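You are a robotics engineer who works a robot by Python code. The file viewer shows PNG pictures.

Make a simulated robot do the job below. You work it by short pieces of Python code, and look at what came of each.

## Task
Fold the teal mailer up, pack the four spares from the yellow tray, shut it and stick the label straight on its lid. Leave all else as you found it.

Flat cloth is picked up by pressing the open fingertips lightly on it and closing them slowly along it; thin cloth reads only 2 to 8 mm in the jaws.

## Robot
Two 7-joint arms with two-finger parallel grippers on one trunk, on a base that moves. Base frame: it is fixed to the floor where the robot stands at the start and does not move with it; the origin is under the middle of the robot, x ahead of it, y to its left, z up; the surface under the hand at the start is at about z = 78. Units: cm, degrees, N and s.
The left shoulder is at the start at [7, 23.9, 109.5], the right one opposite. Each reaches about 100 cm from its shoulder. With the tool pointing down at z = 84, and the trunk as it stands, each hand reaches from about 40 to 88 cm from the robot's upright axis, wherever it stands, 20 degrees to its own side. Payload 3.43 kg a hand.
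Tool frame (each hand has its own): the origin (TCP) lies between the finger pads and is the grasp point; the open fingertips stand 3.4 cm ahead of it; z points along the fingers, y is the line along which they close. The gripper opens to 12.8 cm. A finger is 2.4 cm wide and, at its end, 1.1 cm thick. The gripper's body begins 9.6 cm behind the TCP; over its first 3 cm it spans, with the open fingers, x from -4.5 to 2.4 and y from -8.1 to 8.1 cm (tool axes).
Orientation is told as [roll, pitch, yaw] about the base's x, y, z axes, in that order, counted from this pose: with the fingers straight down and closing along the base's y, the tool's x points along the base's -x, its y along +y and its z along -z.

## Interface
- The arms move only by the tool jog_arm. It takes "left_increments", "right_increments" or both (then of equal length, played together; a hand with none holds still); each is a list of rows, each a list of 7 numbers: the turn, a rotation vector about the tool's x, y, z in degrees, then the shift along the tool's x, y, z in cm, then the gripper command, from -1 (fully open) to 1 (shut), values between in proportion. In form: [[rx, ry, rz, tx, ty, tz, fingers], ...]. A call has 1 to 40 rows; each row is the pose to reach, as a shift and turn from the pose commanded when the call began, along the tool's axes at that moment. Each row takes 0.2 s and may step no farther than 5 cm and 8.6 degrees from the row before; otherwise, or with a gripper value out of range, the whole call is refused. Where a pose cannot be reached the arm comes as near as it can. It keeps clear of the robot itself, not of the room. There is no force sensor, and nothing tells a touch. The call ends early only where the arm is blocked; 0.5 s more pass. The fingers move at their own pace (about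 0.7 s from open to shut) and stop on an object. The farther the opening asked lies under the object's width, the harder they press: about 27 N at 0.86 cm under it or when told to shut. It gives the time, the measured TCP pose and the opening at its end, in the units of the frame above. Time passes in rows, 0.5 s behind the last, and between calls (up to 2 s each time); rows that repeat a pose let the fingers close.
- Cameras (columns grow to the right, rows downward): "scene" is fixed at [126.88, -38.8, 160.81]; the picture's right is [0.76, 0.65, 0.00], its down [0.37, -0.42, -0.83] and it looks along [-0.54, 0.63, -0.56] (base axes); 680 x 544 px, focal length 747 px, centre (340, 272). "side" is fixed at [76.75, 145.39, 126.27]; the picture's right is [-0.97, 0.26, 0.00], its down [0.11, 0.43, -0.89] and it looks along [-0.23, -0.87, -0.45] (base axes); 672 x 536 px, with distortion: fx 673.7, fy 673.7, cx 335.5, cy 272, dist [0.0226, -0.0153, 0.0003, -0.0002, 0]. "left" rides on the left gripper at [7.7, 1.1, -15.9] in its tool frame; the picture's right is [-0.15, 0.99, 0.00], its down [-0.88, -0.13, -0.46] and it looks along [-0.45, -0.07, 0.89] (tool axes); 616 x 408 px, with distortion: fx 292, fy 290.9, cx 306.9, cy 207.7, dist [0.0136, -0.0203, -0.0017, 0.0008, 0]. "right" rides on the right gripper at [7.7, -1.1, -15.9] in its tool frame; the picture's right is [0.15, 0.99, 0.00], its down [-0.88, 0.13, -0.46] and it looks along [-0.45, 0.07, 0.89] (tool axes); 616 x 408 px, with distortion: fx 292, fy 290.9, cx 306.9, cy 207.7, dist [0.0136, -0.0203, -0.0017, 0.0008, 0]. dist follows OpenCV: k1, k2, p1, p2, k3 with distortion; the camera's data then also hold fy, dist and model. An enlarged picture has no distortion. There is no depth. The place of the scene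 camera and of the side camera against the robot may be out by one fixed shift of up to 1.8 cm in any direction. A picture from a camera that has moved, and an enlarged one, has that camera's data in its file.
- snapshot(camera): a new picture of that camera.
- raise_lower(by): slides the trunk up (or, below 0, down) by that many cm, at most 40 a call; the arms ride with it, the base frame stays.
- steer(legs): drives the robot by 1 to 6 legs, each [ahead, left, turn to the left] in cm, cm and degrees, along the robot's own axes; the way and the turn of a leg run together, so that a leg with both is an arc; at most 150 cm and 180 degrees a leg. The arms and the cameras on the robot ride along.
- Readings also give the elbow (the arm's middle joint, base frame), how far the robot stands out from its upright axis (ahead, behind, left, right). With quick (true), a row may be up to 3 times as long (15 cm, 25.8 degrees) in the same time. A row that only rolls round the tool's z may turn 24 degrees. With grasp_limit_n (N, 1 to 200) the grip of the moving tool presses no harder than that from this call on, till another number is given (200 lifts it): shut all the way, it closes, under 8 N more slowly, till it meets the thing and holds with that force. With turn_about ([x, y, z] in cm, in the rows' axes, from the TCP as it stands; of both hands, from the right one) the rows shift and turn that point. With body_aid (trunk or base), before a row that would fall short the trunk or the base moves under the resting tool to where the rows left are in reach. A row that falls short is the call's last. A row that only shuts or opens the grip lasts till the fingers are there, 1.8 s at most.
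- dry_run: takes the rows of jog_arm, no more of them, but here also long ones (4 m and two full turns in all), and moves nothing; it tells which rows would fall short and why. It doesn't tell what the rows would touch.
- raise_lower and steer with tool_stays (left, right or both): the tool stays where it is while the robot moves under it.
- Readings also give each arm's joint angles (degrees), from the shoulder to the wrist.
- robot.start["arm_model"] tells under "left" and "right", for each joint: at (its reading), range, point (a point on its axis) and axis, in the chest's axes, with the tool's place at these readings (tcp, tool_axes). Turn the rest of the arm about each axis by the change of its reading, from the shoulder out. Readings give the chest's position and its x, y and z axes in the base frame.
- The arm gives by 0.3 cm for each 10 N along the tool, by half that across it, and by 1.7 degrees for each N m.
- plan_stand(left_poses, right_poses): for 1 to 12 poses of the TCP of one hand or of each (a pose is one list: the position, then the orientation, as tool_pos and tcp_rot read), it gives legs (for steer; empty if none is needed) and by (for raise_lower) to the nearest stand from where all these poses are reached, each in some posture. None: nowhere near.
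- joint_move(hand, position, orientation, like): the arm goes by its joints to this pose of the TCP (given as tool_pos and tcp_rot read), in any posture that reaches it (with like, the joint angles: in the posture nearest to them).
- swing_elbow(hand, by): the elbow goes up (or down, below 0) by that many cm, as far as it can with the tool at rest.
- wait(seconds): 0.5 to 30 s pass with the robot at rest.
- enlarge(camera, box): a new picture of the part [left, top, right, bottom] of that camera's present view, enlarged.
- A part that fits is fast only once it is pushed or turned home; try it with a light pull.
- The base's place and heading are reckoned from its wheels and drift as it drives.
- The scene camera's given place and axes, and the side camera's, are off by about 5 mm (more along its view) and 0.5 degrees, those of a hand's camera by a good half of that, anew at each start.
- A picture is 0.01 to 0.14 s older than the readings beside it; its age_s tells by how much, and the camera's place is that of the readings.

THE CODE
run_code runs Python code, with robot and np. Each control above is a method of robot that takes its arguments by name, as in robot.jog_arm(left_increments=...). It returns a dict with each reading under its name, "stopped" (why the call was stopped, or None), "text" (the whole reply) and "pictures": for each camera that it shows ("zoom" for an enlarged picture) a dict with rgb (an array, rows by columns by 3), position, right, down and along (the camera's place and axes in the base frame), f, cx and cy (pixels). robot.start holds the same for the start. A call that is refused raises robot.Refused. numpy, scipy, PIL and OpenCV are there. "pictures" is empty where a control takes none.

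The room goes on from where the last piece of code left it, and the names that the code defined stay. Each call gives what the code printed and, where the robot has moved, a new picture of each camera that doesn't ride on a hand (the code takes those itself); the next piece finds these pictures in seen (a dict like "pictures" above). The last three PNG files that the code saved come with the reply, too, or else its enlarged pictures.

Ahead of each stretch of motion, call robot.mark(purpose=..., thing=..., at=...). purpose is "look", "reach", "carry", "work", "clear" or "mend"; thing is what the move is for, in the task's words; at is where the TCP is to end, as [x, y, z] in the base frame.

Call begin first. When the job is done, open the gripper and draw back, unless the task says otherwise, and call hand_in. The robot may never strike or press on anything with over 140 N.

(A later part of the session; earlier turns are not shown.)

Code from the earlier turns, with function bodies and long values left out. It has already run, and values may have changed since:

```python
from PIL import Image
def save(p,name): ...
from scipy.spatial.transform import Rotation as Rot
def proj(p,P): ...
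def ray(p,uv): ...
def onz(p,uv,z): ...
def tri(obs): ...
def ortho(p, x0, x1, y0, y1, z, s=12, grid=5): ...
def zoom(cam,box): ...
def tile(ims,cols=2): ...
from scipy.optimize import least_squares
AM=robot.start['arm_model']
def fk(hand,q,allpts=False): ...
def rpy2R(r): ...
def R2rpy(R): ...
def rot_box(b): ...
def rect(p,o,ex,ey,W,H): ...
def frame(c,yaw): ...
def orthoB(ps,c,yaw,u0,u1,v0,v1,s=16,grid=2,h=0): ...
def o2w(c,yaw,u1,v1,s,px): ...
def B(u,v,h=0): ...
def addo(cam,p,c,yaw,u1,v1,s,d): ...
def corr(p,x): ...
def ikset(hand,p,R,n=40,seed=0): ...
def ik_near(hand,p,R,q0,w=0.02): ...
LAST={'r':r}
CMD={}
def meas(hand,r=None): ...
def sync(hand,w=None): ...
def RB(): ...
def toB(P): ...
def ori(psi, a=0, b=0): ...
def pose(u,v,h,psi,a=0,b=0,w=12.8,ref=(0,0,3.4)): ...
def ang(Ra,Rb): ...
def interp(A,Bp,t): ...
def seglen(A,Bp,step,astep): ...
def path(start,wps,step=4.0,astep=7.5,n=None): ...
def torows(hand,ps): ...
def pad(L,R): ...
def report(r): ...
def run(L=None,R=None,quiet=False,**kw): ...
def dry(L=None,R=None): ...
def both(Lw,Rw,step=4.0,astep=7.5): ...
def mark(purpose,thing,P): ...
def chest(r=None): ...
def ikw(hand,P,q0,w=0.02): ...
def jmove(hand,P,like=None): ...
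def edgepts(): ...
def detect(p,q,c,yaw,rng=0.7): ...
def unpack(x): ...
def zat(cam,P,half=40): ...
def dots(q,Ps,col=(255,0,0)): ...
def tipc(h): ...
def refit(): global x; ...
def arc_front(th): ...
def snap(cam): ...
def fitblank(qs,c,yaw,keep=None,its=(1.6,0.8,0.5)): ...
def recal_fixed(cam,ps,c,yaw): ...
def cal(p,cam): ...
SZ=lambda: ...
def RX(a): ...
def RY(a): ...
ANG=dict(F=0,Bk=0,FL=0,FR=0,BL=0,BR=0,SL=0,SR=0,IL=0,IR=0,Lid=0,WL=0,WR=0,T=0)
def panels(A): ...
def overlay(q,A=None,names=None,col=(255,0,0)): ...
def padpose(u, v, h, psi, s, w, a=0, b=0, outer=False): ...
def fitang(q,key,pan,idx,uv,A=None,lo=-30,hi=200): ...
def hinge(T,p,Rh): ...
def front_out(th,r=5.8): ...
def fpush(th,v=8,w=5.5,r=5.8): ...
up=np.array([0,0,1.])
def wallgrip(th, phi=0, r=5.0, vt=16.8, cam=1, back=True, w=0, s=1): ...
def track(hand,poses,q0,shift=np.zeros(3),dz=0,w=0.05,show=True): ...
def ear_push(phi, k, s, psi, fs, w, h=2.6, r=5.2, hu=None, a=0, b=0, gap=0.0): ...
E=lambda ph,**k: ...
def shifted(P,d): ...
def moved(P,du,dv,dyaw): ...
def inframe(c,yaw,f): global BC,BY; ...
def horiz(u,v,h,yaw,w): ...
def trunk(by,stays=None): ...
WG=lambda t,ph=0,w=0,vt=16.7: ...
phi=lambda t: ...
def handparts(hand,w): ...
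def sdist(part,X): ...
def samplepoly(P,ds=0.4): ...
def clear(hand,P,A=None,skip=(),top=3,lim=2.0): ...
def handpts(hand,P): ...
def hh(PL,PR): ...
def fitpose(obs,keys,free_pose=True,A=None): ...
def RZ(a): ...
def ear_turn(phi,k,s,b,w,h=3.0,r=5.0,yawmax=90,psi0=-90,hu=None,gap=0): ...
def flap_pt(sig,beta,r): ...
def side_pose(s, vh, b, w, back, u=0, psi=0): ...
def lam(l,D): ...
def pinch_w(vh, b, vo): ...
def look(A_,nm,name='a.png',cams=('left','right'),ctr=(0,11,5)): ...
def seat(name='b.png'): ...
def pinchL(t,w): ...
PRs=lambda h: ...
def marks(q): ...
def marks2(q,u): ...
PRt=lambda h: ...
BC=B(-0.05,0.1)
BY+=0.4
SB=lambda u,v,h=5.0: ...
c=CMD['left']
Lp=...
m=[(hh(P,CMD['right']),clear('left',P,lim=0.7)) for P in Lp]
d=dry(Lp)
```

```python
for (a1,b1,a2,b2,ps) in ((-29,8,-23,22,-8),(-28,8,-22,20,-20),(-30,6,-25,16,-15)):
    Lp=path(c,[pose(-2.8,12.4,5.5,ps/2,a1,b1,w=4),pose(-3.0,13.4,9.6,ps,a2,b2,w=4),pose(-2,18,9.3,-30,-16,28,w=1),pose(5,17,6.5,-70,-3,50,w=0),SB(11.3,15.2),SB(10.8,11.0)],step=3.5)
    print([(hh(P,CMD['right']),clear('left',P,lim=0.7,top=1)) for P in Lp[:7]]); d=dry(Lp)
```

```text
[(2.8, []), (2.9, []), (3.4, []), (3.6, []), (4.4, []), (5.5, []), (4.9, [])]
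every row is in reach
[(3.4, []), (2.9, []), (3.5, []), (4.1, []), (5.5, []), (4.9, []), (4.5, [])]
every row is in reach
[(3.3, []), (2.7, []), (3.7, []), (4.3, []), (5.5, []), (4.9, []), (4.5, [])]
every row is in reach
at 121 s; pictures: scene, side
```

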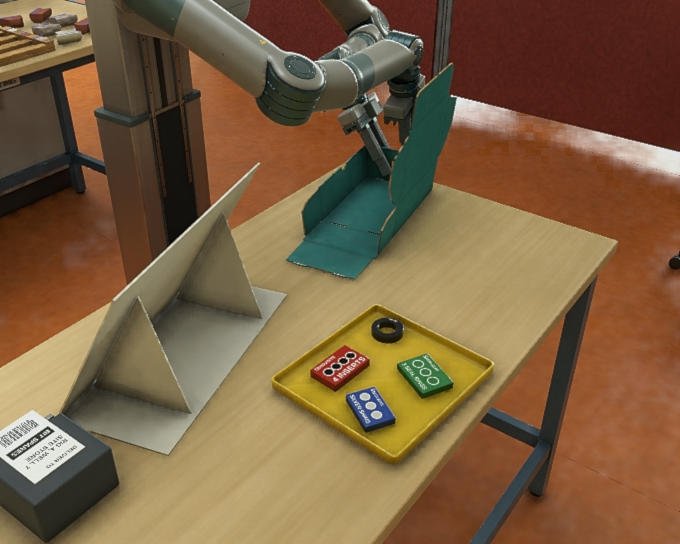

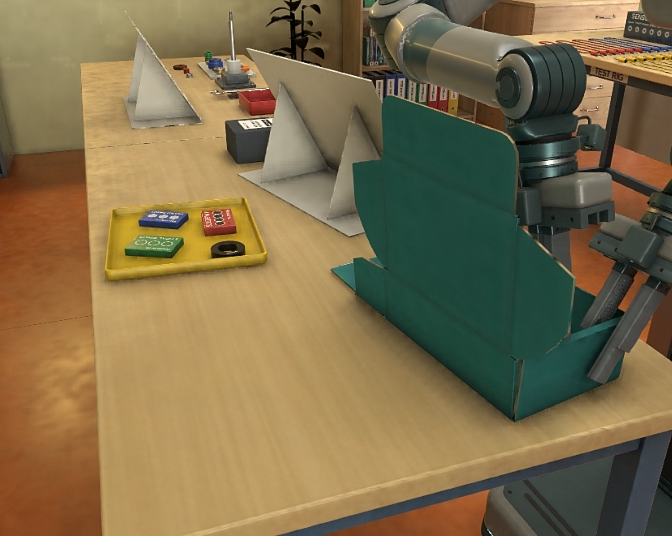

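```python
a1,b1,a2,b2,ps=(-28,8,-22,20,-20)
Lp=path(c,[pose(-2.8,12.4,5.5,ps/2,a1,b1,w=4),pose(-3.0,13.4,9.6,ps,a2,b2,w=4),pose(-2,18,9.3,-30,-16,28,w=1),pose(5,17,6.5,-70,-3,50,w=0),SB(11.3,15.2),SB(10.8,11.0)],step=3.5)
mark('work','teal mailer back wall',SB(9.3,11))
r=run(Lp+[SB(10.0,11),SB(9.6,11),SB(9.3,11)],grasp_limit_n=200)
def seat2():
    Image.fromarray(tile([zat('side',B(8.3,12.5,4),60)['rgb'],zat('scene',B(-4.3,12,0.5),18)['rgb'],overlay(zat('scene',B(-8.5,-16,4),30),dict(ANG,F=90),['F','FR','SR']),overlay(zat('scene',B(8.5,-16,4),30),dict(ANG,Bk=90),['Bk','BR','SR'])])).save('b.png')
seat2()
```

```text
left tip [ 9.52 10.97  5.02] err [ 0.2  -0.03  0.02] rot err [-0.   -0.16  0.22] w 0.0 q [30, 54, -57, 86, 123, -50, -90] elb [-18.  50.  32.]
right tip [ 2.05 11.37  7.81] err [-0.38  0.24  0.9 ] rot err [ 0.8  -0.1   0.17] w 0.02 q [62, -2, -90, 88, -116, 74, -98] elb [ -6. -29.  35.]
t 125.0 stopped None chest [-6.33, 63.3, 133.53]
at 125 s; pictures: scene, side, b.png
```

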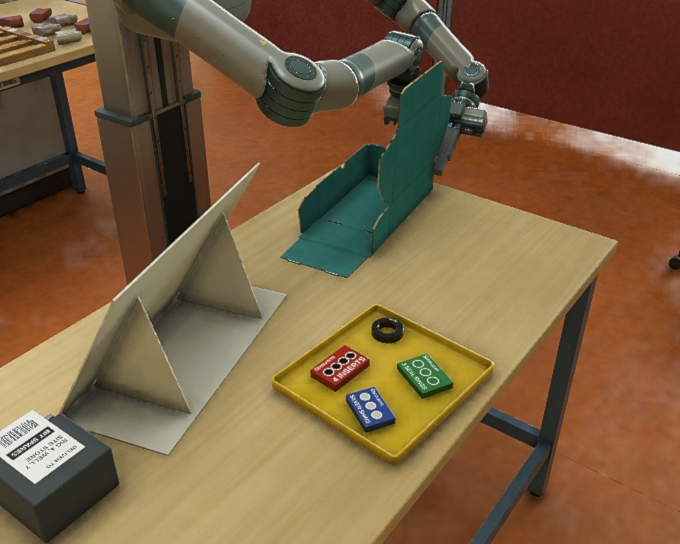

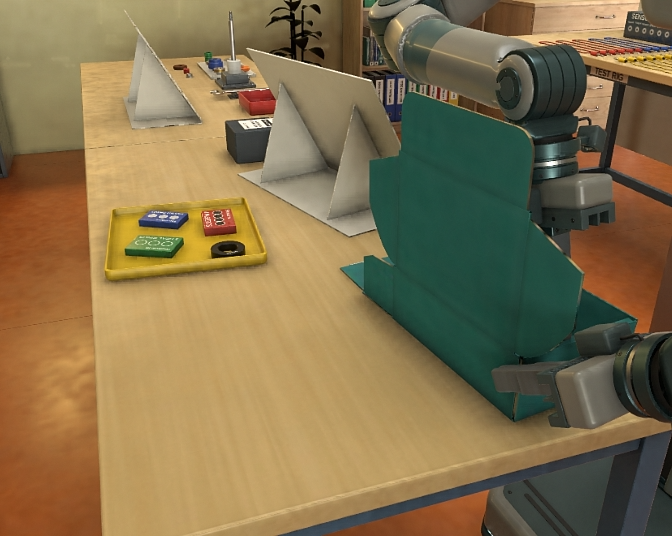

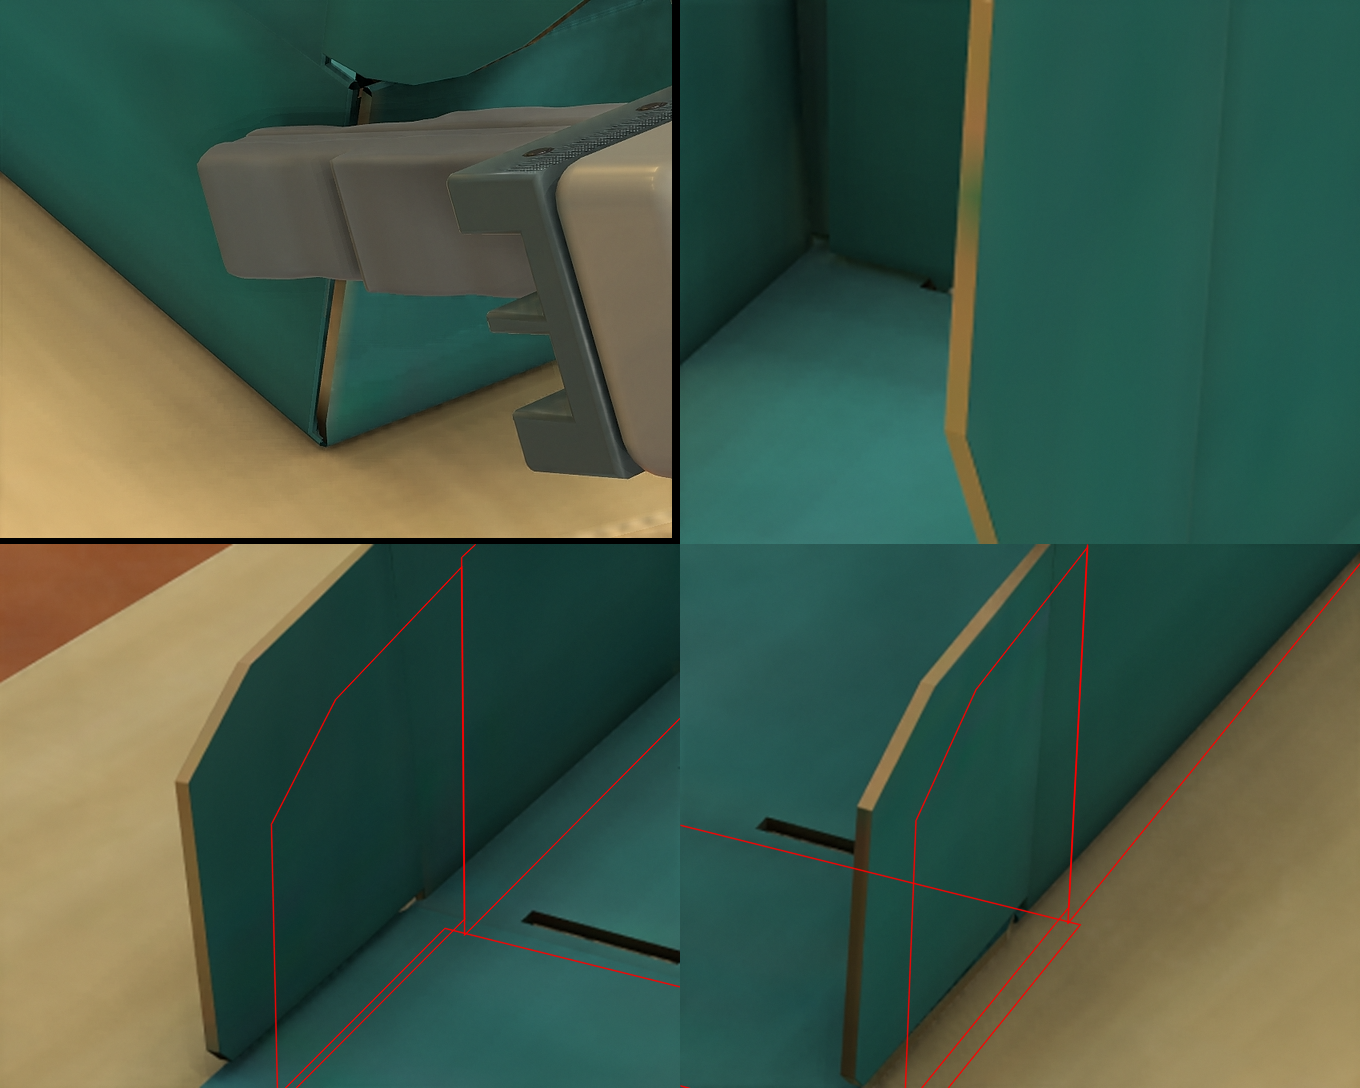

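```python
piv=B(2.0,12.2); M=RZ(-3.3); c_=piv+M@(BC-piv)
xx=fitblank([snap('side'),cal(zoom('scene',[270,200,420,300]),'scene')],c_,BY-3.3,keep=lambda k,pt:k in (3,4,5) and pt[1]<0)
print(c_,BY-3.3)
# keep the pressed point, take the heading from the flap's place
a=frame(np.r_[xx[:2],78.35],xx[2]); ftip=a[0]+a[1]@[0,-26,0]; a0=B(0,12.4); d_=a0-ftip
BY=np.degrees(np.arctan2(d_[1],d_[0]))-90; BC=a0-12.4*RB()[:,1]; print(BC,BY)
ANG.update(Bk=90)
Lp=path(CMD['left'],[SB(10.3,12),SB(10.0,15.3),SB(-10.3,15.3),SB(-10.9,11.6)],step=4.2)
print([(hh(P,CMD['right']),clear('left',P,lim=0.9,top=1)) for P in Lp]); d=dry(Lp+[SB(-9.2,11.6)])
Image.fromarray(tile([overlay(snap('side')),overlay(cal(zoom('scene',[260,130,460,290]),'scene'))])).save('a.png')
```

```text
fit [38.22 79.81 12.31] 32 0.04
[37.76 79.5  78.35] 12.429498874816705
[37.93 79.42 78.35] 13.140755861286323
[(5.7, []), (3.2, []), (2.6, []), (3.3, []), (6.6, []), (10.4, []), (10.4, [])]
every row is in reach
at 125 s; pictures: scene, side, a.png
```

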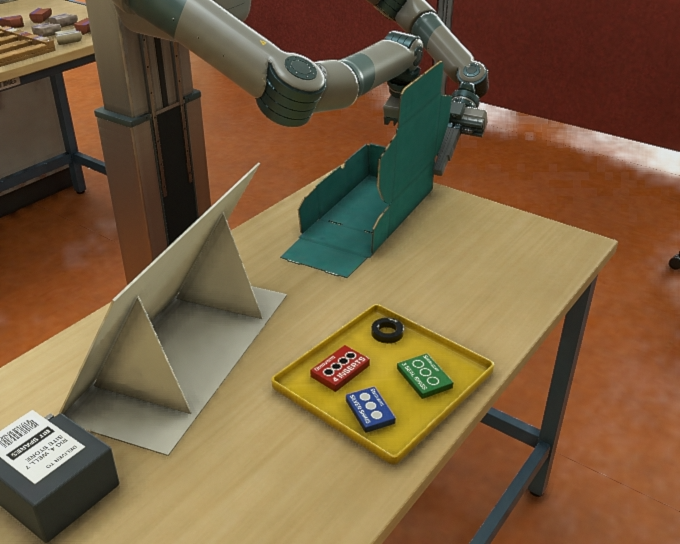

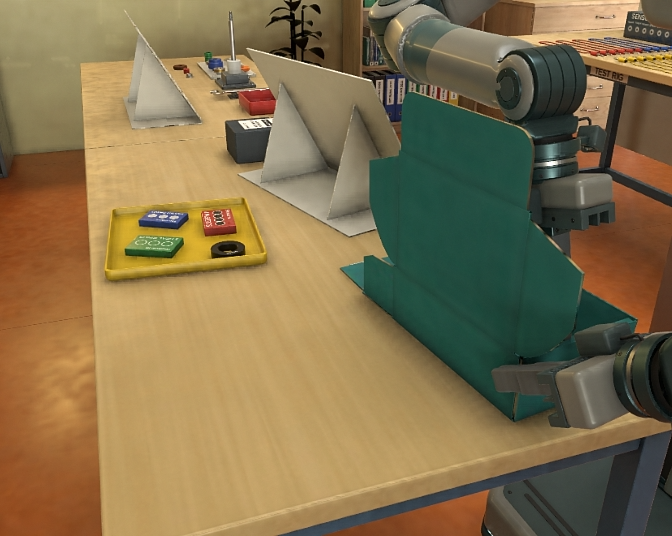

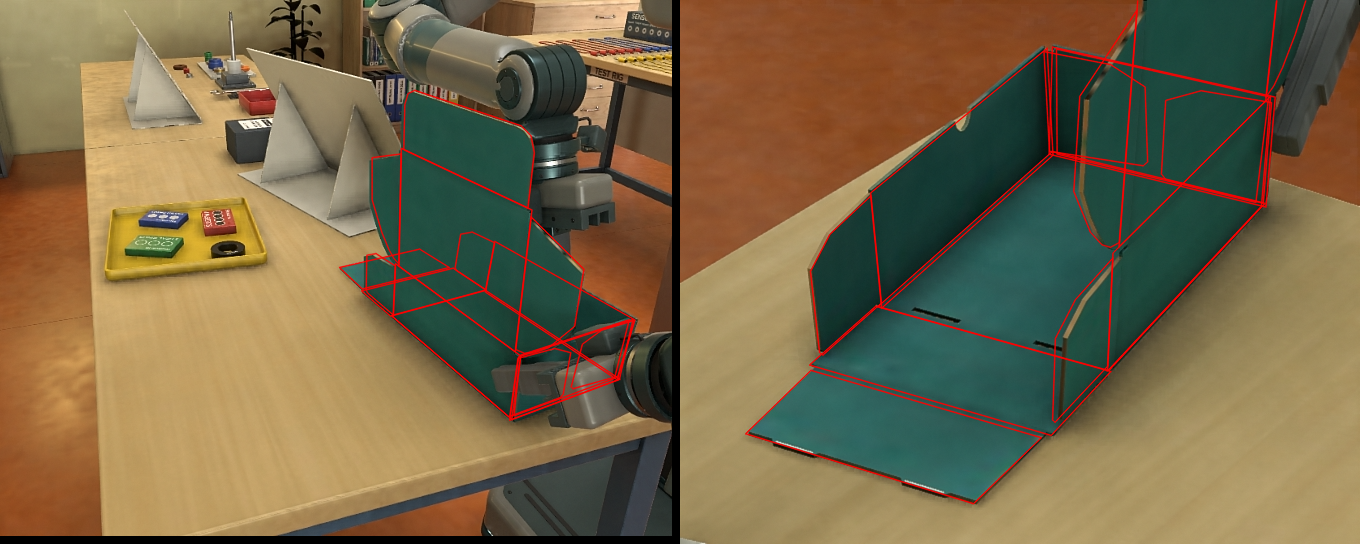

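```python
mark('work','teal mailer front wall',SB(-9.25,11.6))
r=run(Lp+[SB(-10.1,11.6),SB(-9.65,11.6),SB(-9.3,11.6)])
seat2()
Image.fromarray(tile([zat('left',B(-8.3,12.3,6),70)['rgb'],zat('right',B(0,12,0.5),130)['rgb']])).save('c.png')
```

```text
left tip [-9.22 11.46  5.18] err [ 0.1  -0.14  0.18] rot err [-0.   -0.   -0.24] w 0.0 q [12, 68, -57, 112, 121, -33, -93] elb [-29.  55.  37.]
right tip [ 2.1  11.48  7.81] err [-0.39  0.24  0.9 ] rot err [ 0.81 -0.17  0.27] w 0.02 q [62, -2, -90, 88, -116, 74, -98] elb [ -4. -29.  35.]
t 127.4 stopped None chest [-6.58, 63.43, 133.51]
at 127 s; pictures: scene, side, b.png, c.png
```

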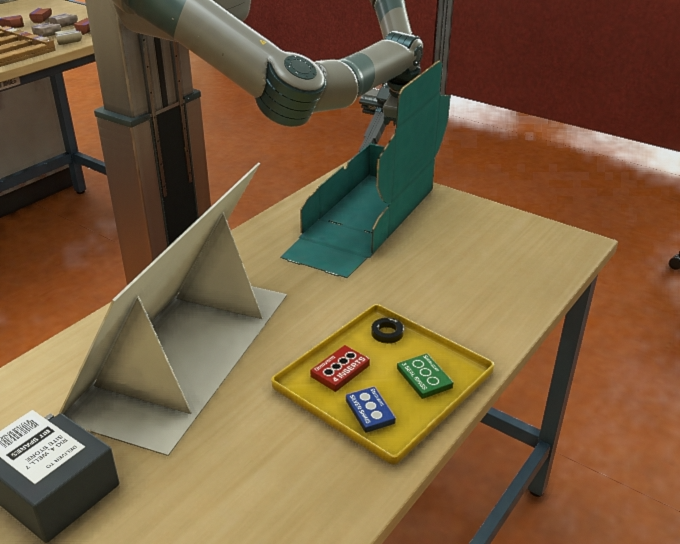

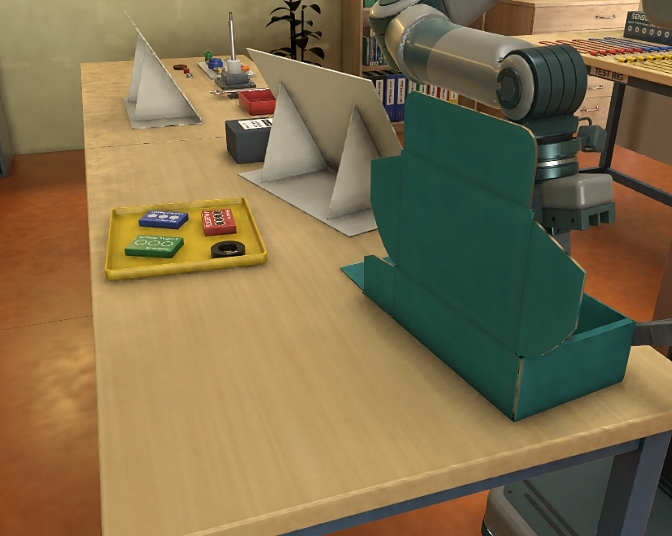

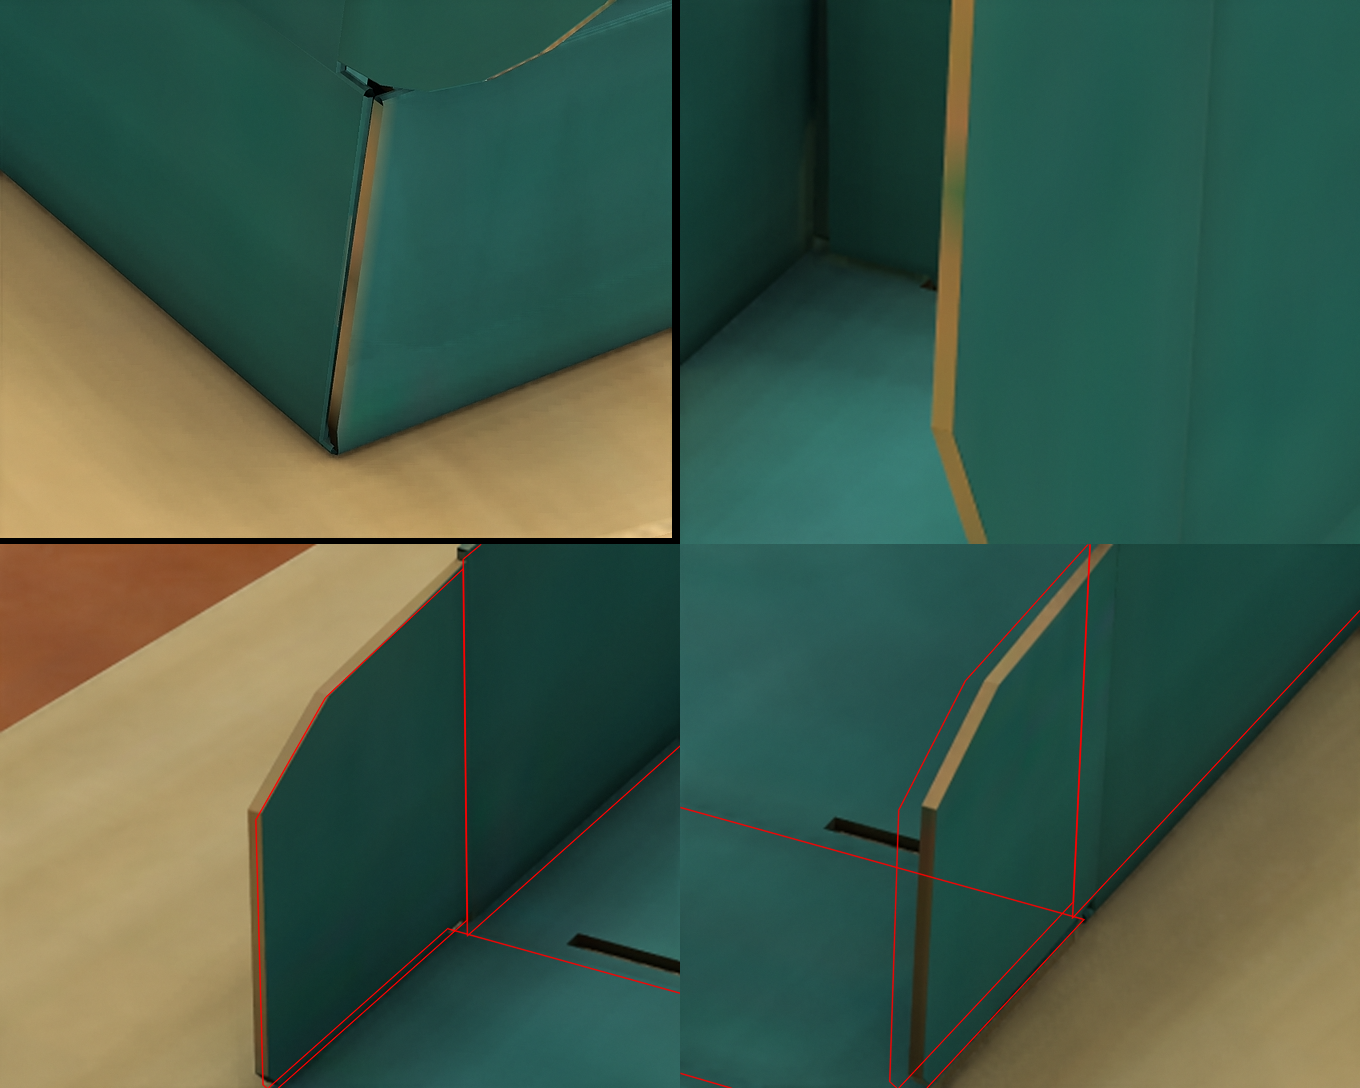

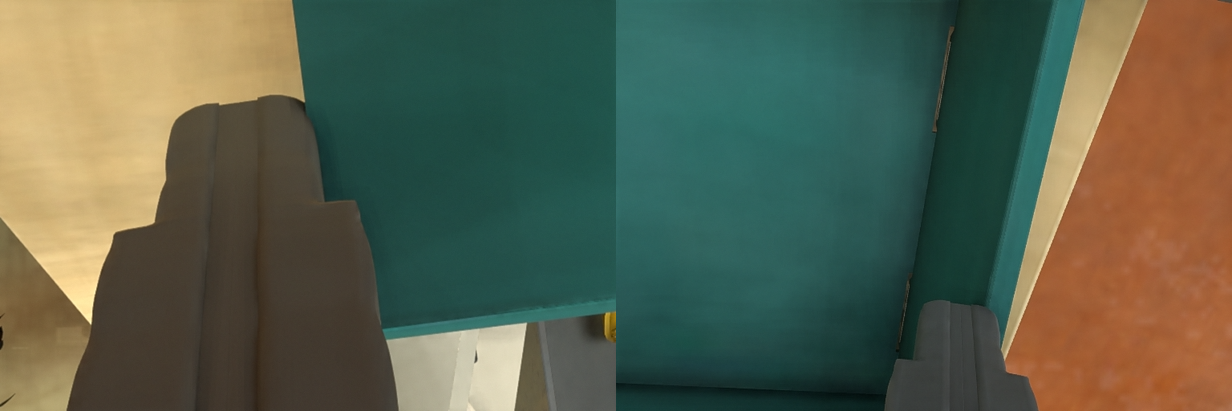

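```python
qa=zat('right',B(-4.3,11.9,0),40); qb=zat('right',B(-7,12.2,7.5),50); qc=zat('side',B(-7,12.3,7),30); qd=zat('right',B(4.3,11.9,0),40)
Image.fromarray(tile([q['rgb'] for q in (qa,qb,qc,qd)])).save('b.png'); print(toB(qa['position']))
```

```text
[-5.12  4.78 25.72]
at 127 s; pictures: b.png
```

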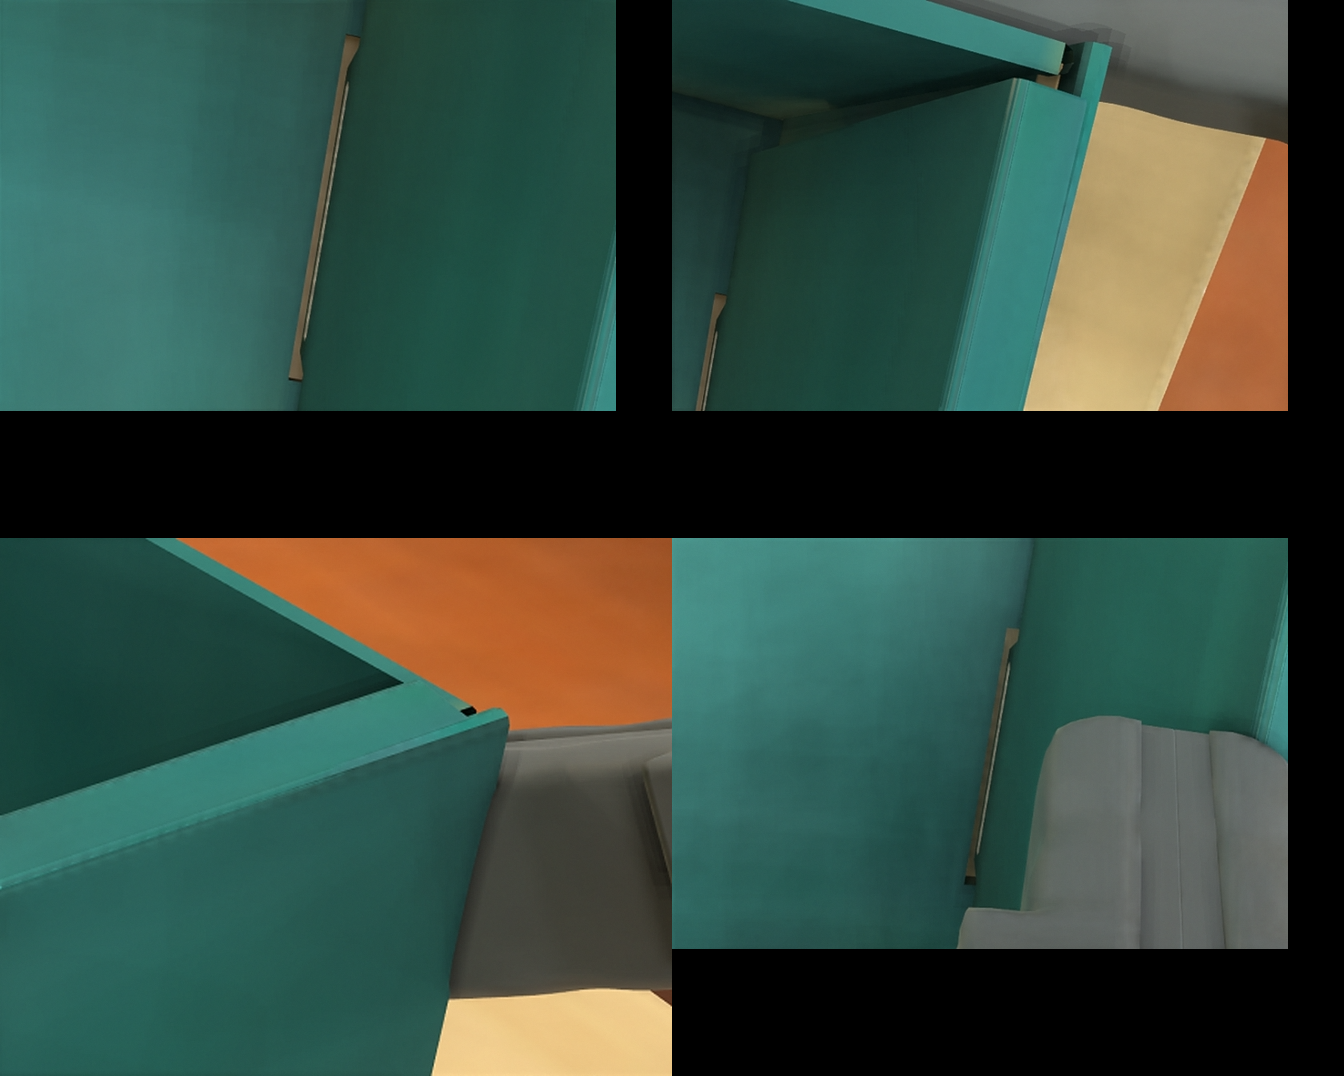

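```python
ANG.update(F=89,Bk=90,Lid=-1)
HOLD_L=pose(-1.2,5,-0.9,-90,w=9)
R_a=pose(-3,-14,11,0,0,-5,w=12.8)
Rp=[CMD['right']]*2+path(CMD['right'],[pose(2,10.5,10.5,0,0,-14,w=0),R_a],step=4.5)
Lp=path(CMD['left'],[SB(-10.8,12,5.5),pose(-10,14,10.5,-90,0,45,w=0),pose(-2.5,7,10.5,-90,0,4,w=9),pose(-1.2,5,5,-90,w=9),pose(-1.2,5,0.6,-90,w=9)],step=3.8)+[pose(-1.2,5,-0.2,-90,w=9),HOLD_L]
Lp,Rp=pad(Lp,Rp)
for a,b in zip(Lp,Rp): print(hh(a,b),clear('left',a,lim=1.0,top=1),clear('right',b,lim=1.0,top=1))
d=dry(Lp,Rp)
```

```text
8.9 [] [(-0.06, 'tip+', 'BL')]
7.3 [] [(-0.06, 'tip+', 'BL')]
6.3 [] []
5.8 [] []
4.9 [] []
6.0 [] []
7.0 [] []
7.8 [] []
8.7 [(0.72, 'tip-', 'F')] []
7.0 [(0.84, 'fin-', 'F')] []
6.9 [(0.6, 'tip+', 'base')] []
6.9 [(-0.2, 'tip+', 'base')] []
6.9 [(-0.55, 'tip+', 'base')] []
every row is in reach
at 127 s; pictures: scene, side
```

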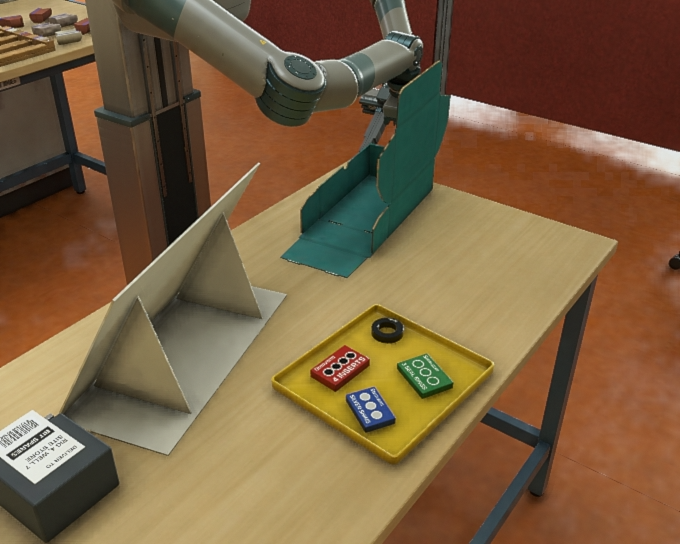

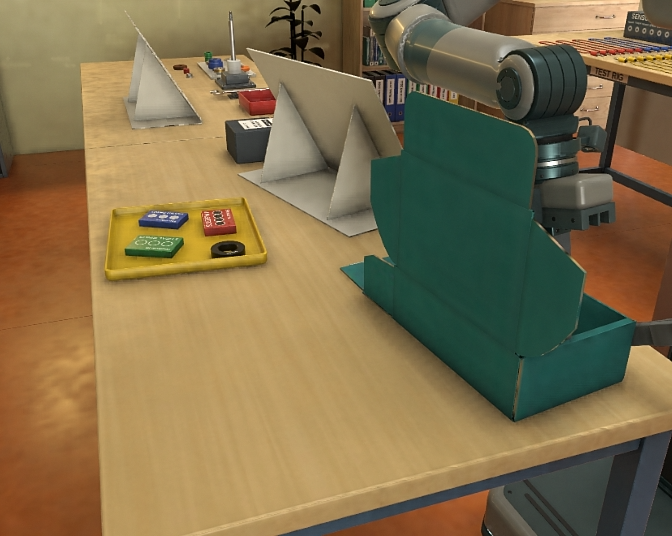

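```python
HOLD_L=pose(-0.8,5,-0.9,-90,w=8.5)
Lp=path(CMD['left'],[SB(-10.8,12,5.5),pose(-10,14,10.5,-90,0,45,w=0),pose(-1.4,7,10.5,-90,0,4,w=8.5),pose(-0.8,5,5,-90,w=8.5),pose(-0.8,5,0.6,-90,w=8.5)],step=3.8)+[pose(-0.8,5,-0.2,-90,w=8.5),HOLD_L]
mark('reach','teal mailer floor',HOLD_L)
r=run(Lp,Rp)
pl_=snap('left'); pr_=snap('right')
Image.fromarray(tile([overlay(pl_),overlay(pr_),zat('right',B(0,11.9,2),70)['rgb'],zat('side',B(-7,12.3,7),30)['rgb']])).save('b.png')
```

```text
left tip [-0.6   5.03 -0.06] err [0.19 0.03 0.84] rot err [-0.   -0.1  -0.04] w 8.5 q [45, 36, -78, 113, 51, -89, -11] elb [-10.  37.  30.]
right tip [ -3.36 -14.33  10.89] err [-0.35 -0.34 -0.11] rot err [ 0.1   0.1  -0.04] w 12.8 q [67, 28, -92, 120, -114, 84, -92] elb [ -8. -50.  39.]
t 131.2 stopped None chest [-6.29, 63.23, 133.42]
at 131 s; pictures: scene, side, b.png
```

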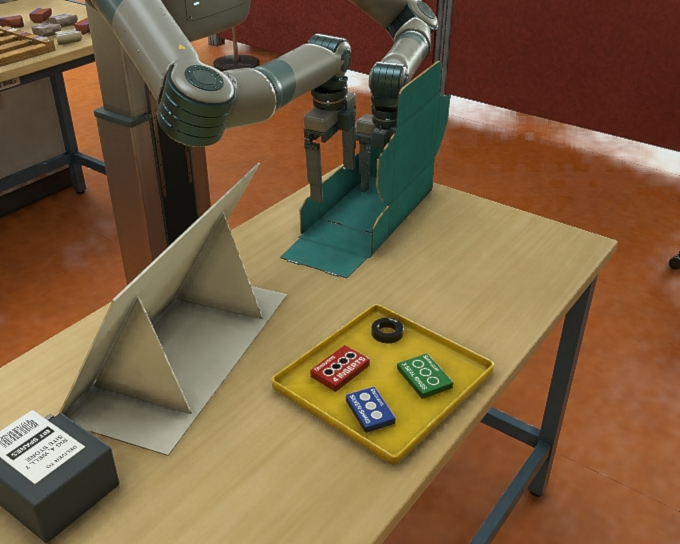

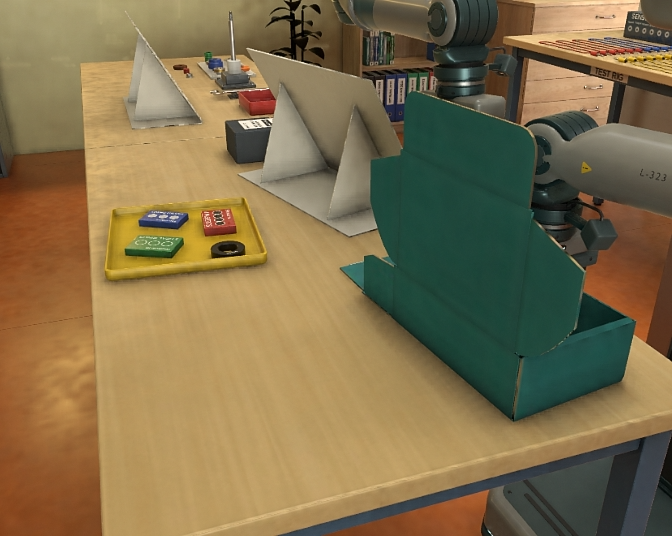

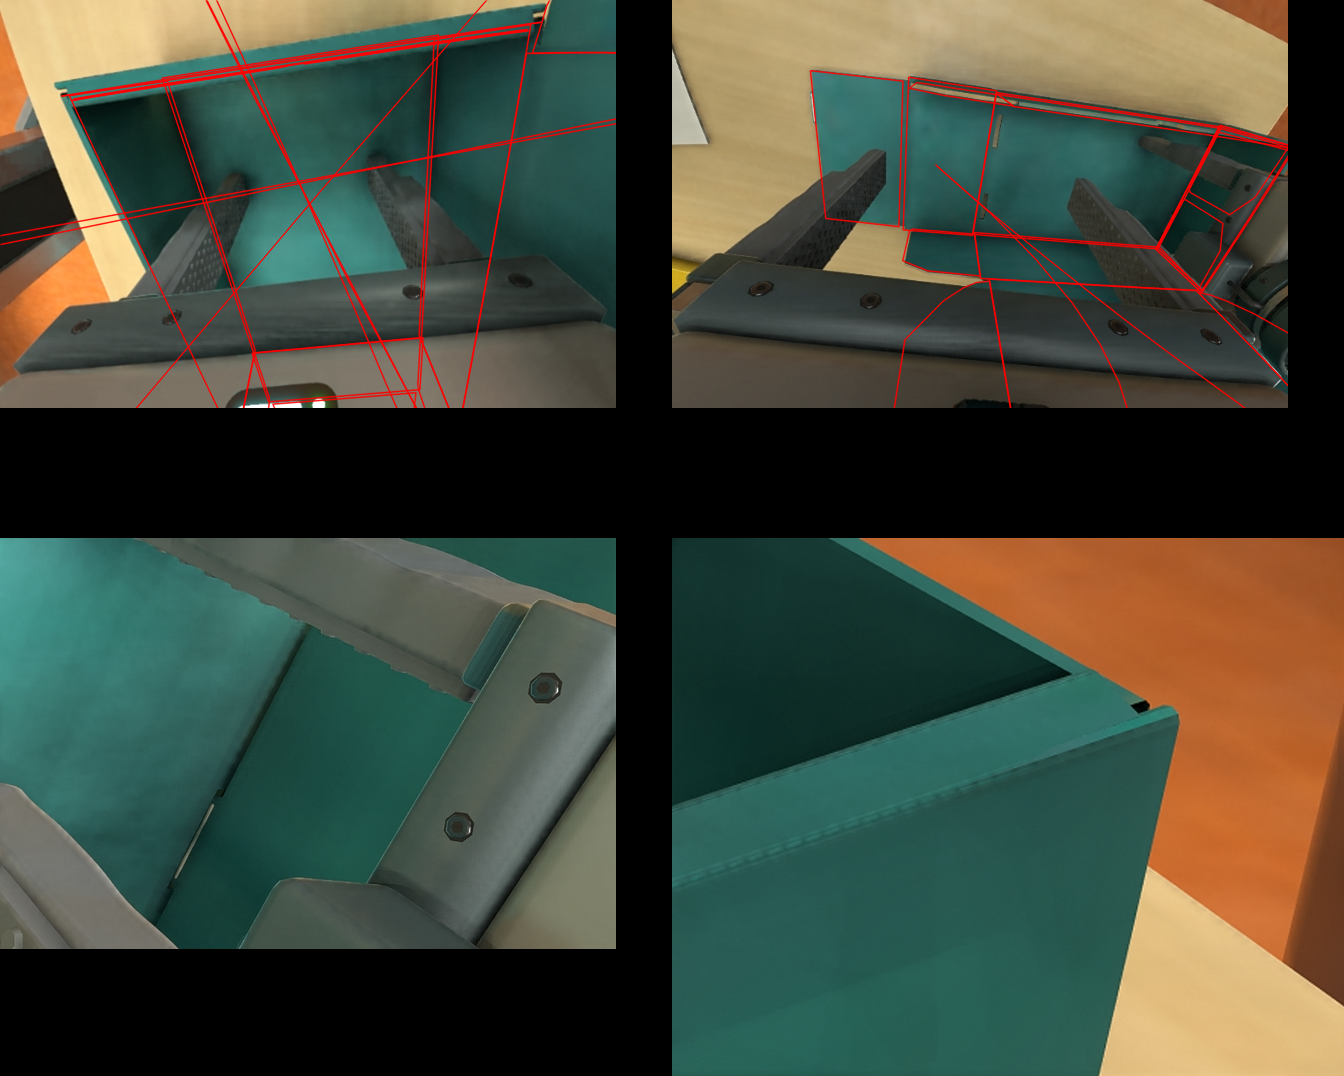

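```python
CARD=[np.array([42.9,39.8,105.1]),np.array([57.3,0.5,105.0]),np.array([29.1,34.6,78.6])]
def cardpts():
    a,b=np.meshgrid(np.linspace(0,1,30),np.linspace(0,1,22)); return (CARD[0]+a[...,None]*(CARD[1]-CARD[0])+b[...,None]*(CARD[2]-CARD[0])).reshape(-1,3)
CP=cardpts()
def armclear(hand,q,r=None):
    c,A=chest(r); t,T,pts=fk(hand,q,True); P=[c+A@p for p in (pts[1],pts[3],pts[5])]; out=[]
    for a,b in ((P[0],P[1]),(P[1],P[2])):
        s=np.clip(((CP-a)@(b-a))/((b-a)@(b-a)),0,1); out.append(np.linalg.norm(CP-(a+s[:,None]*(b-a)),axis=1).min())
    return round(float(min(out)),1)
def cardclear(hand,P):
    X=(CP-P[0])@P[1]; return round(float(min(sdist(p,X).min() for p in handparts(hand,P[2]).values())),1)
print(armclear('right',LAST['r']['right_joint angles']))
xx=fitblank([pr_,snap('side'),cal(zoom('scene',[270,200,420,300]),'scene')],BC,BY,keep=lambda k,pt:k in (3,4,5) and pt[1]<0)
EF=lambda ph,**k: ear_push(ph,-1,-1,0,1,12.8,h=2.2,hu=-8.15,**k)
def EB(ph,**k):
    t=min(1,max(0,(ph-10)/70)); return ear_push(ph,1,-1,0,1,12.8,h=2.2,hu=8.15,r=5.6-0.4*t,a=-12*t,b=-20*(1-t)-4*t,**k)
seqF=[EF(t) for t in (5,25,45,65,85,103,120,133,140,128,110,92,76)]
seqB=[EB(t) for t in (-14,3,20,36,52,68,85,103,120,133,141,128,110,92,76)]
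c=CMD['right']
app=path(c,[shifted(EF(-14),7.2*up),EF(-14)],step=4)
mid=path(seqF[-1],[pose(3,-22.3,2.6,0,0,-12,w=12.8,ref=(0,6.95,3.4)),pose(10.8,-22.3,2.6,0,0,-20,w=12.8,ref=(0,6.95,3.4))],step=4)
for P in app: print('a',clear('right',P,lim=1.0),cardclear('right',P))
for P,t in zip(seqF,(5,25,45,65,85,103,120,133,140)): print('F',t,clear('right',P,dict(ANG,FR=t),lim=1.0),hh(HOLD_L,P))
for P in mid: print('m',clear('right',P,dict(ANG,FR=92),lim=1.0),cardclear('right',P))
for P,t in zip(seqB,(0,3,20,36,52,68,85,103,120,133,141)): print('B',t,clear('right',P,dict(ANG,FR=92,BR=t),lim=1.2),hh(HOLD_L,P),cardclear('right',P))
r=robot.swing_elbow(hand='right',by=11); LAST['r']=r; report(r); print(armclear('right',r['right_joint angles']))
o=track('right',(app+seqF+mid+seqB)[::3],r['right_joint angles'],w=0.02,show=False); print([armclear('right',a[0]) for a in o])
d=dry(R=app+seqF+mid+seqB)
```

```text
12.3
fit [38.02 79.62 12.76] 50 0.06
a [] 13.7
a [] 11.0
a [] 8.7
a [] 8.2
a [] 8.3
F 5 [(0.16, 'fin+', 'FR')] 17.7
F 25 [(0.07, 'fin+', 'FR')] 17.3
F 45 [(0.04, 'fin+', 'FR')] 16.5
F 65 [(0.03, 'fin+', 'FR')] 15.1
F 85 [(0.01, 'fin+', 'FR')] 13.1
F 103 [(0.06, 'fin+', 'FR')] 11.6
F 120 [(0.12, 'fin+', 'FR')] 10.3
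F 133 [(0.19, 'fin+', 'FR')] 9.2
F 140 [(0.23, 'fin+', 'FR')] 8.7
m [] 8.0
m [] 5.1
m [] 3.3
m [] 4.3
m [] 7.4
B 0 [] 21.2 9.6
B 3 [(0.33, 'tip+', 'BR')] 21.1 8.1
B 20 [(0.41, 'tip+', 'BR')] 20.5 7.2
B 36 [(0.45, 'tip+', 'BR')] 19.4 6.6
B 52 [(0.35, 'fin+', 'BR'), (0.68, 'tip-', 'IR')] 17.9 7.2
B 68 [(0.22, 'fin+', 'BR'), (0.38, 'tip-', 'IR')] 16.1 9.3
B 85 [(0.23, 'fin+', 'BR'), (0.95, 'tip-', 'IR')] 13.8 11.7
B 103 [(0.51, 'fin+', 'BR'), (0.96, 'tip-', 'IR')] 12.3 13.1
B 120 [(0.5, 'tip+', 'BR'), (0.95, 'tip-', 'IR')] 11.0 14.4
B 133 [(0.48, 'tip+', 'BR'), (0.95, 'tip-', 'IR')] 9.9 15.5
B 141 [(0.46, 'tip+', 'BR'), (0.95, 'tip-', 'IR')] 9.3 16.1
left tip [-0.59  5.03 -0.06] err [0.2  0.03 0.84] rot err [-0.   -0.1  -0.04] w 8.5 q [45, 36, -78, 114, 51, -90, -11] elb [-10.  37.  29.]
right tip [ -3.33 -14.31  10.87] err [-0.33 -0.31 -0.13] rot err [-0.   -0.1  -0.14] w 12.8 q [85, 24, -114, 120, -109, 66, -84] elb [ -3. -48.  50.]
t 132.5 stopped None chest [-6.18, 63.33, 133.22]
18.6
[15.5, 12.0, 8.4, 8.1, 8.9, 8.7, 6.3, 5.0, 4.6, 4.1, 6.7, 7.4, 6.8]
every row is in reach
at 133 s; pictures: scene, side, 359_zoom.png
```

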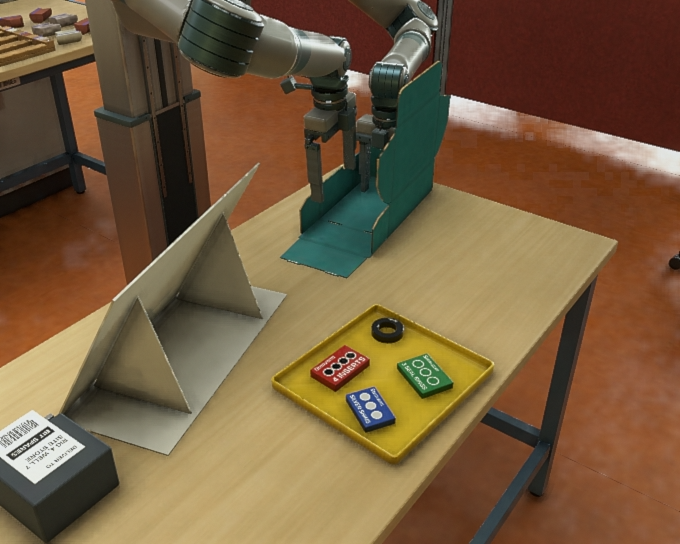

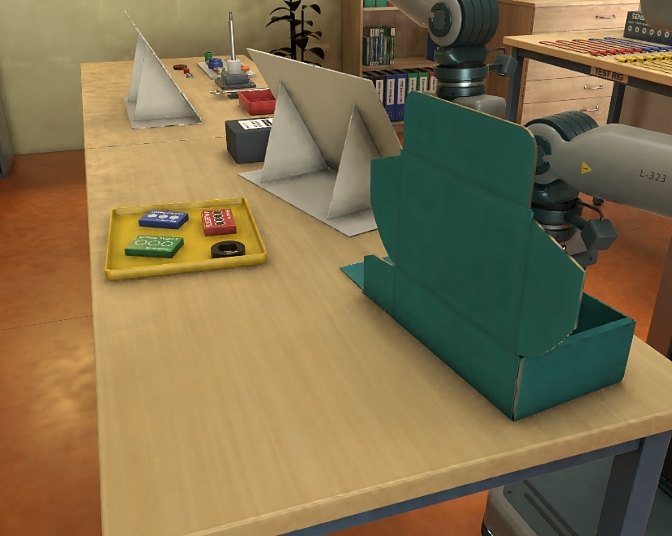

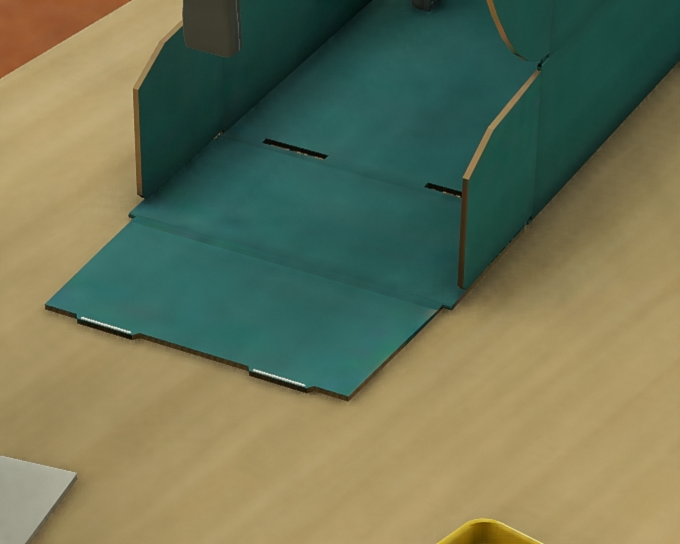

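```python
BC[:2]=[37.97,79.52]; BY=12.95
EF=lambda ph,**k: ear_push(ph,-1,-1,0,0,0,h=2.2,hu=-8.15,**k)
def EB(ph,**k):
    t=min(1,max(0,(ph-15)/95)); tb=min(1,max(0,(ph-5)/60))
    return ear_push(ph,1,-1,68*(1-t),0,0,h=2.2,hu=8.15,r=5.4-0.3*t,a=-13*min(1,t*1.8),b=-23*(1-tb),**k)
tF=(5,25,45,65,85,103,120,133,140,128,110,92,76); tB=(-12,2,12,22,32,42,52,62,72,82,92,102,112,124,134,141,128,110,92,76)
seqF=[EF(t) for t in tF]; seqB=[EB(t) for t in tB]
c=CMD['right']
app=path(c,[shifted(EF(-14),7.0*up),EF(-14)],step=4)
mid=path(seqF[-1],[pose(2,-21.8,2.4,45,0,-10,w=0),pose(6,-22.3,2.4,60,0,-12,w=0),pose(10.8,-22.2,2.4,68,0,-14,w=0),seqB[0]],step=3.5)[:-1]
for P in app: print('a',clear('right',P,lim=1.0),cardclear('right',P))
for P,t in list(zip(seqF,tF))[:9]: print('F',t,clear('right',P,dict(ANG,FR=t),lim=1.0),hh(HOLD_L,P))
for P in mid: print('m',clear('right',P,dict(ANG,FR=92),lim=1.2),cardclear('right',P))
for P,t in list(zip(seqB,tB))[:16]: print('B',t,clear('right',P,dict(ANG,FR=92,BR=max(0,t)),lim=1.5),hh(HOLD_L,P),cardclear('right',P))
allp=app+seqF+mid+seqB; print(len(allp),max(ang(a[1],b[1]) for a,b in zip(allp,allp[1:])))
def track2(hand,poses,q0):
    c,A=chest(); q=np.array(q0,float); m=AM[hand]; lo,hi=np.array(m['range']).T; out=[]
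    for P in poses:
        p,R=A.T@(P[0]-c),A.T@P[1]; qq=q.copy()
        def f(x):
            t,T=fk(hand,x); return np.r_[t-p,Rot.from_matrix(T@R.T).as_rotvec()*30,0.002*(x-qq)]
        q=least_squares(f,np.clip(q,lo+.1,hi-.1),bounds=(lo,hi),max_nfev=40).x; out.append(q)
    return out
qs_=track2('right',allp,LAST['r']['right_joint angles']); print([armclear('right',q) for q in qs_[::2]]); print(np.min(qs_,0),np.max(qs_,0))
o=track('right',allp[::2],LAST['r']['right_joint angles'],w=0.02,show=False); print([armclear('right',a[0]) for a in o])
d=dry(R=allp)
```

```text
a [] 16.2
a [] 15.9
a [] 15.9
a [] 15.9
F 5 [(0.16, 'fin+', 'FR')] 11.4
F 25 [(0.05, 'fin+', 'FR')] 11.1
F 45 [(0.05, 'fin+', 'FR')] 10.4
F 65 [(0.0, 'fin+', 'FR')] 9.2
F 85 [(-0.02, 'fin+', 'FR')] 7.3
F 103 [(0.02, 'fin+', 'FR')] 5.8
F 120 [(0.09, 'fin+', 'FR')] 4.3
F 133 [(0.17, 'fin+', 'FR')] 3.2
F 140 [(0.22, 'fin+', 'FR')] 2.6
m [] 16.0
m [] 14.7
m [] 13.9
m [] 10.9
m [] 8.3
m [] 6.3
m [] 6.6
m [] 7.3
m [(0.74, 'tip+', 'BR')] 9.7
m [] 12.6
B -12 [(0.23, 'body', 'WR'), (1.17, 'fin+', 'BR')] 18.6 14.0
B 2 [(0.06, 'fin+', 'BR'), (1.24, 'body', 'WR')] 18.9 12.6
B 12 [(0.16, 'bump', 'WR'), (0.27, 'fin+', 'BR')] 18.3 12.1
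B 22 [(-0.9, 'bump', 'WR'), (0.31, 'fin+', 'BR')] 16.7 10.9
B 32 [(-1.04, 'bump', 'WR'), (0.2, 'fin+', 'BR')] 14.8 10.7
B 42 [(-0.17, 'bump', 'WR'), (0.03, 'fin+', 'BR')] 13.0 11.1
B 52 [(-0.17, 'fin+', 'BR'), (0.81, 'bump', 'WR')] 11.1 12.8
B 62 [(-0.36, 'fin+', 'BR')] 9.4 15.4
B 72 [(-0.31, 'fin+', 'BR')] 8.2 17.6
B 82 [(-0.15, 'fin+', 'BR')] 7.3 18.6
B 92 [(0.04, 'fin+', 'BR'), (1.21, 'fin+', 'FR')] 6.5 19.2
B 102 [(0.22, 'fin+', 'BR'), (1.09, 'fin+', 'FR')] 5.8 20.0
B 112 [(0.37, 'fin+', 'BR'), (1.19, 'fin+', 'FR')] 5.1 21.0
B 124 [(0.46, 'tip+', 'BR'), (1.31, 'fin-', 'FR')] 4.0 22.1
B 134 [(0.47, 'tip+', 'BR')] 3.2 23.0
B 141 [(0.43, 'tip+', 'BR')] 2.6 23.6
47 12.88421052631579
[17.9, 14.6, 11.9, 12.3, 13.7, 14.7, 15.2, 14.5, 13.3, 12.7, 11.8, 10.8, 11.4, 14.9, 13.9, 14.8, 15.3, 16.5, 16.1, 15.6, 15.9, 16.5, 15.4, 16.4]
[  75.08   10.29 -147.     95.8  -127.49   11.96 -172.  ] [  95.41   29.15 -115.25  129.79  -89.66   72.    -71.77]
[15.7, 11.9, 9.1, 8.9, 9.6, 10.4, 10.8, 10.3, 9.5, 8.8, 8.2, 8.0, 9.0, 14.9, 13.9, 14.6, 12.2, 10.7, 9.9, 9.7, 10.3, 11.0, 10.2, 10.3]
right hand would fall short: row 22, 23, 24, 25, 26 (row 22: joint 7 at its end (1 is at the shoulder); short by 1.6 cm and 3.0 degrees; another posture of the arm reaches the last pose; with body_aid the robot looks for a place from which the rows are in reach)
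at 133 s; pictures: scene, side
```

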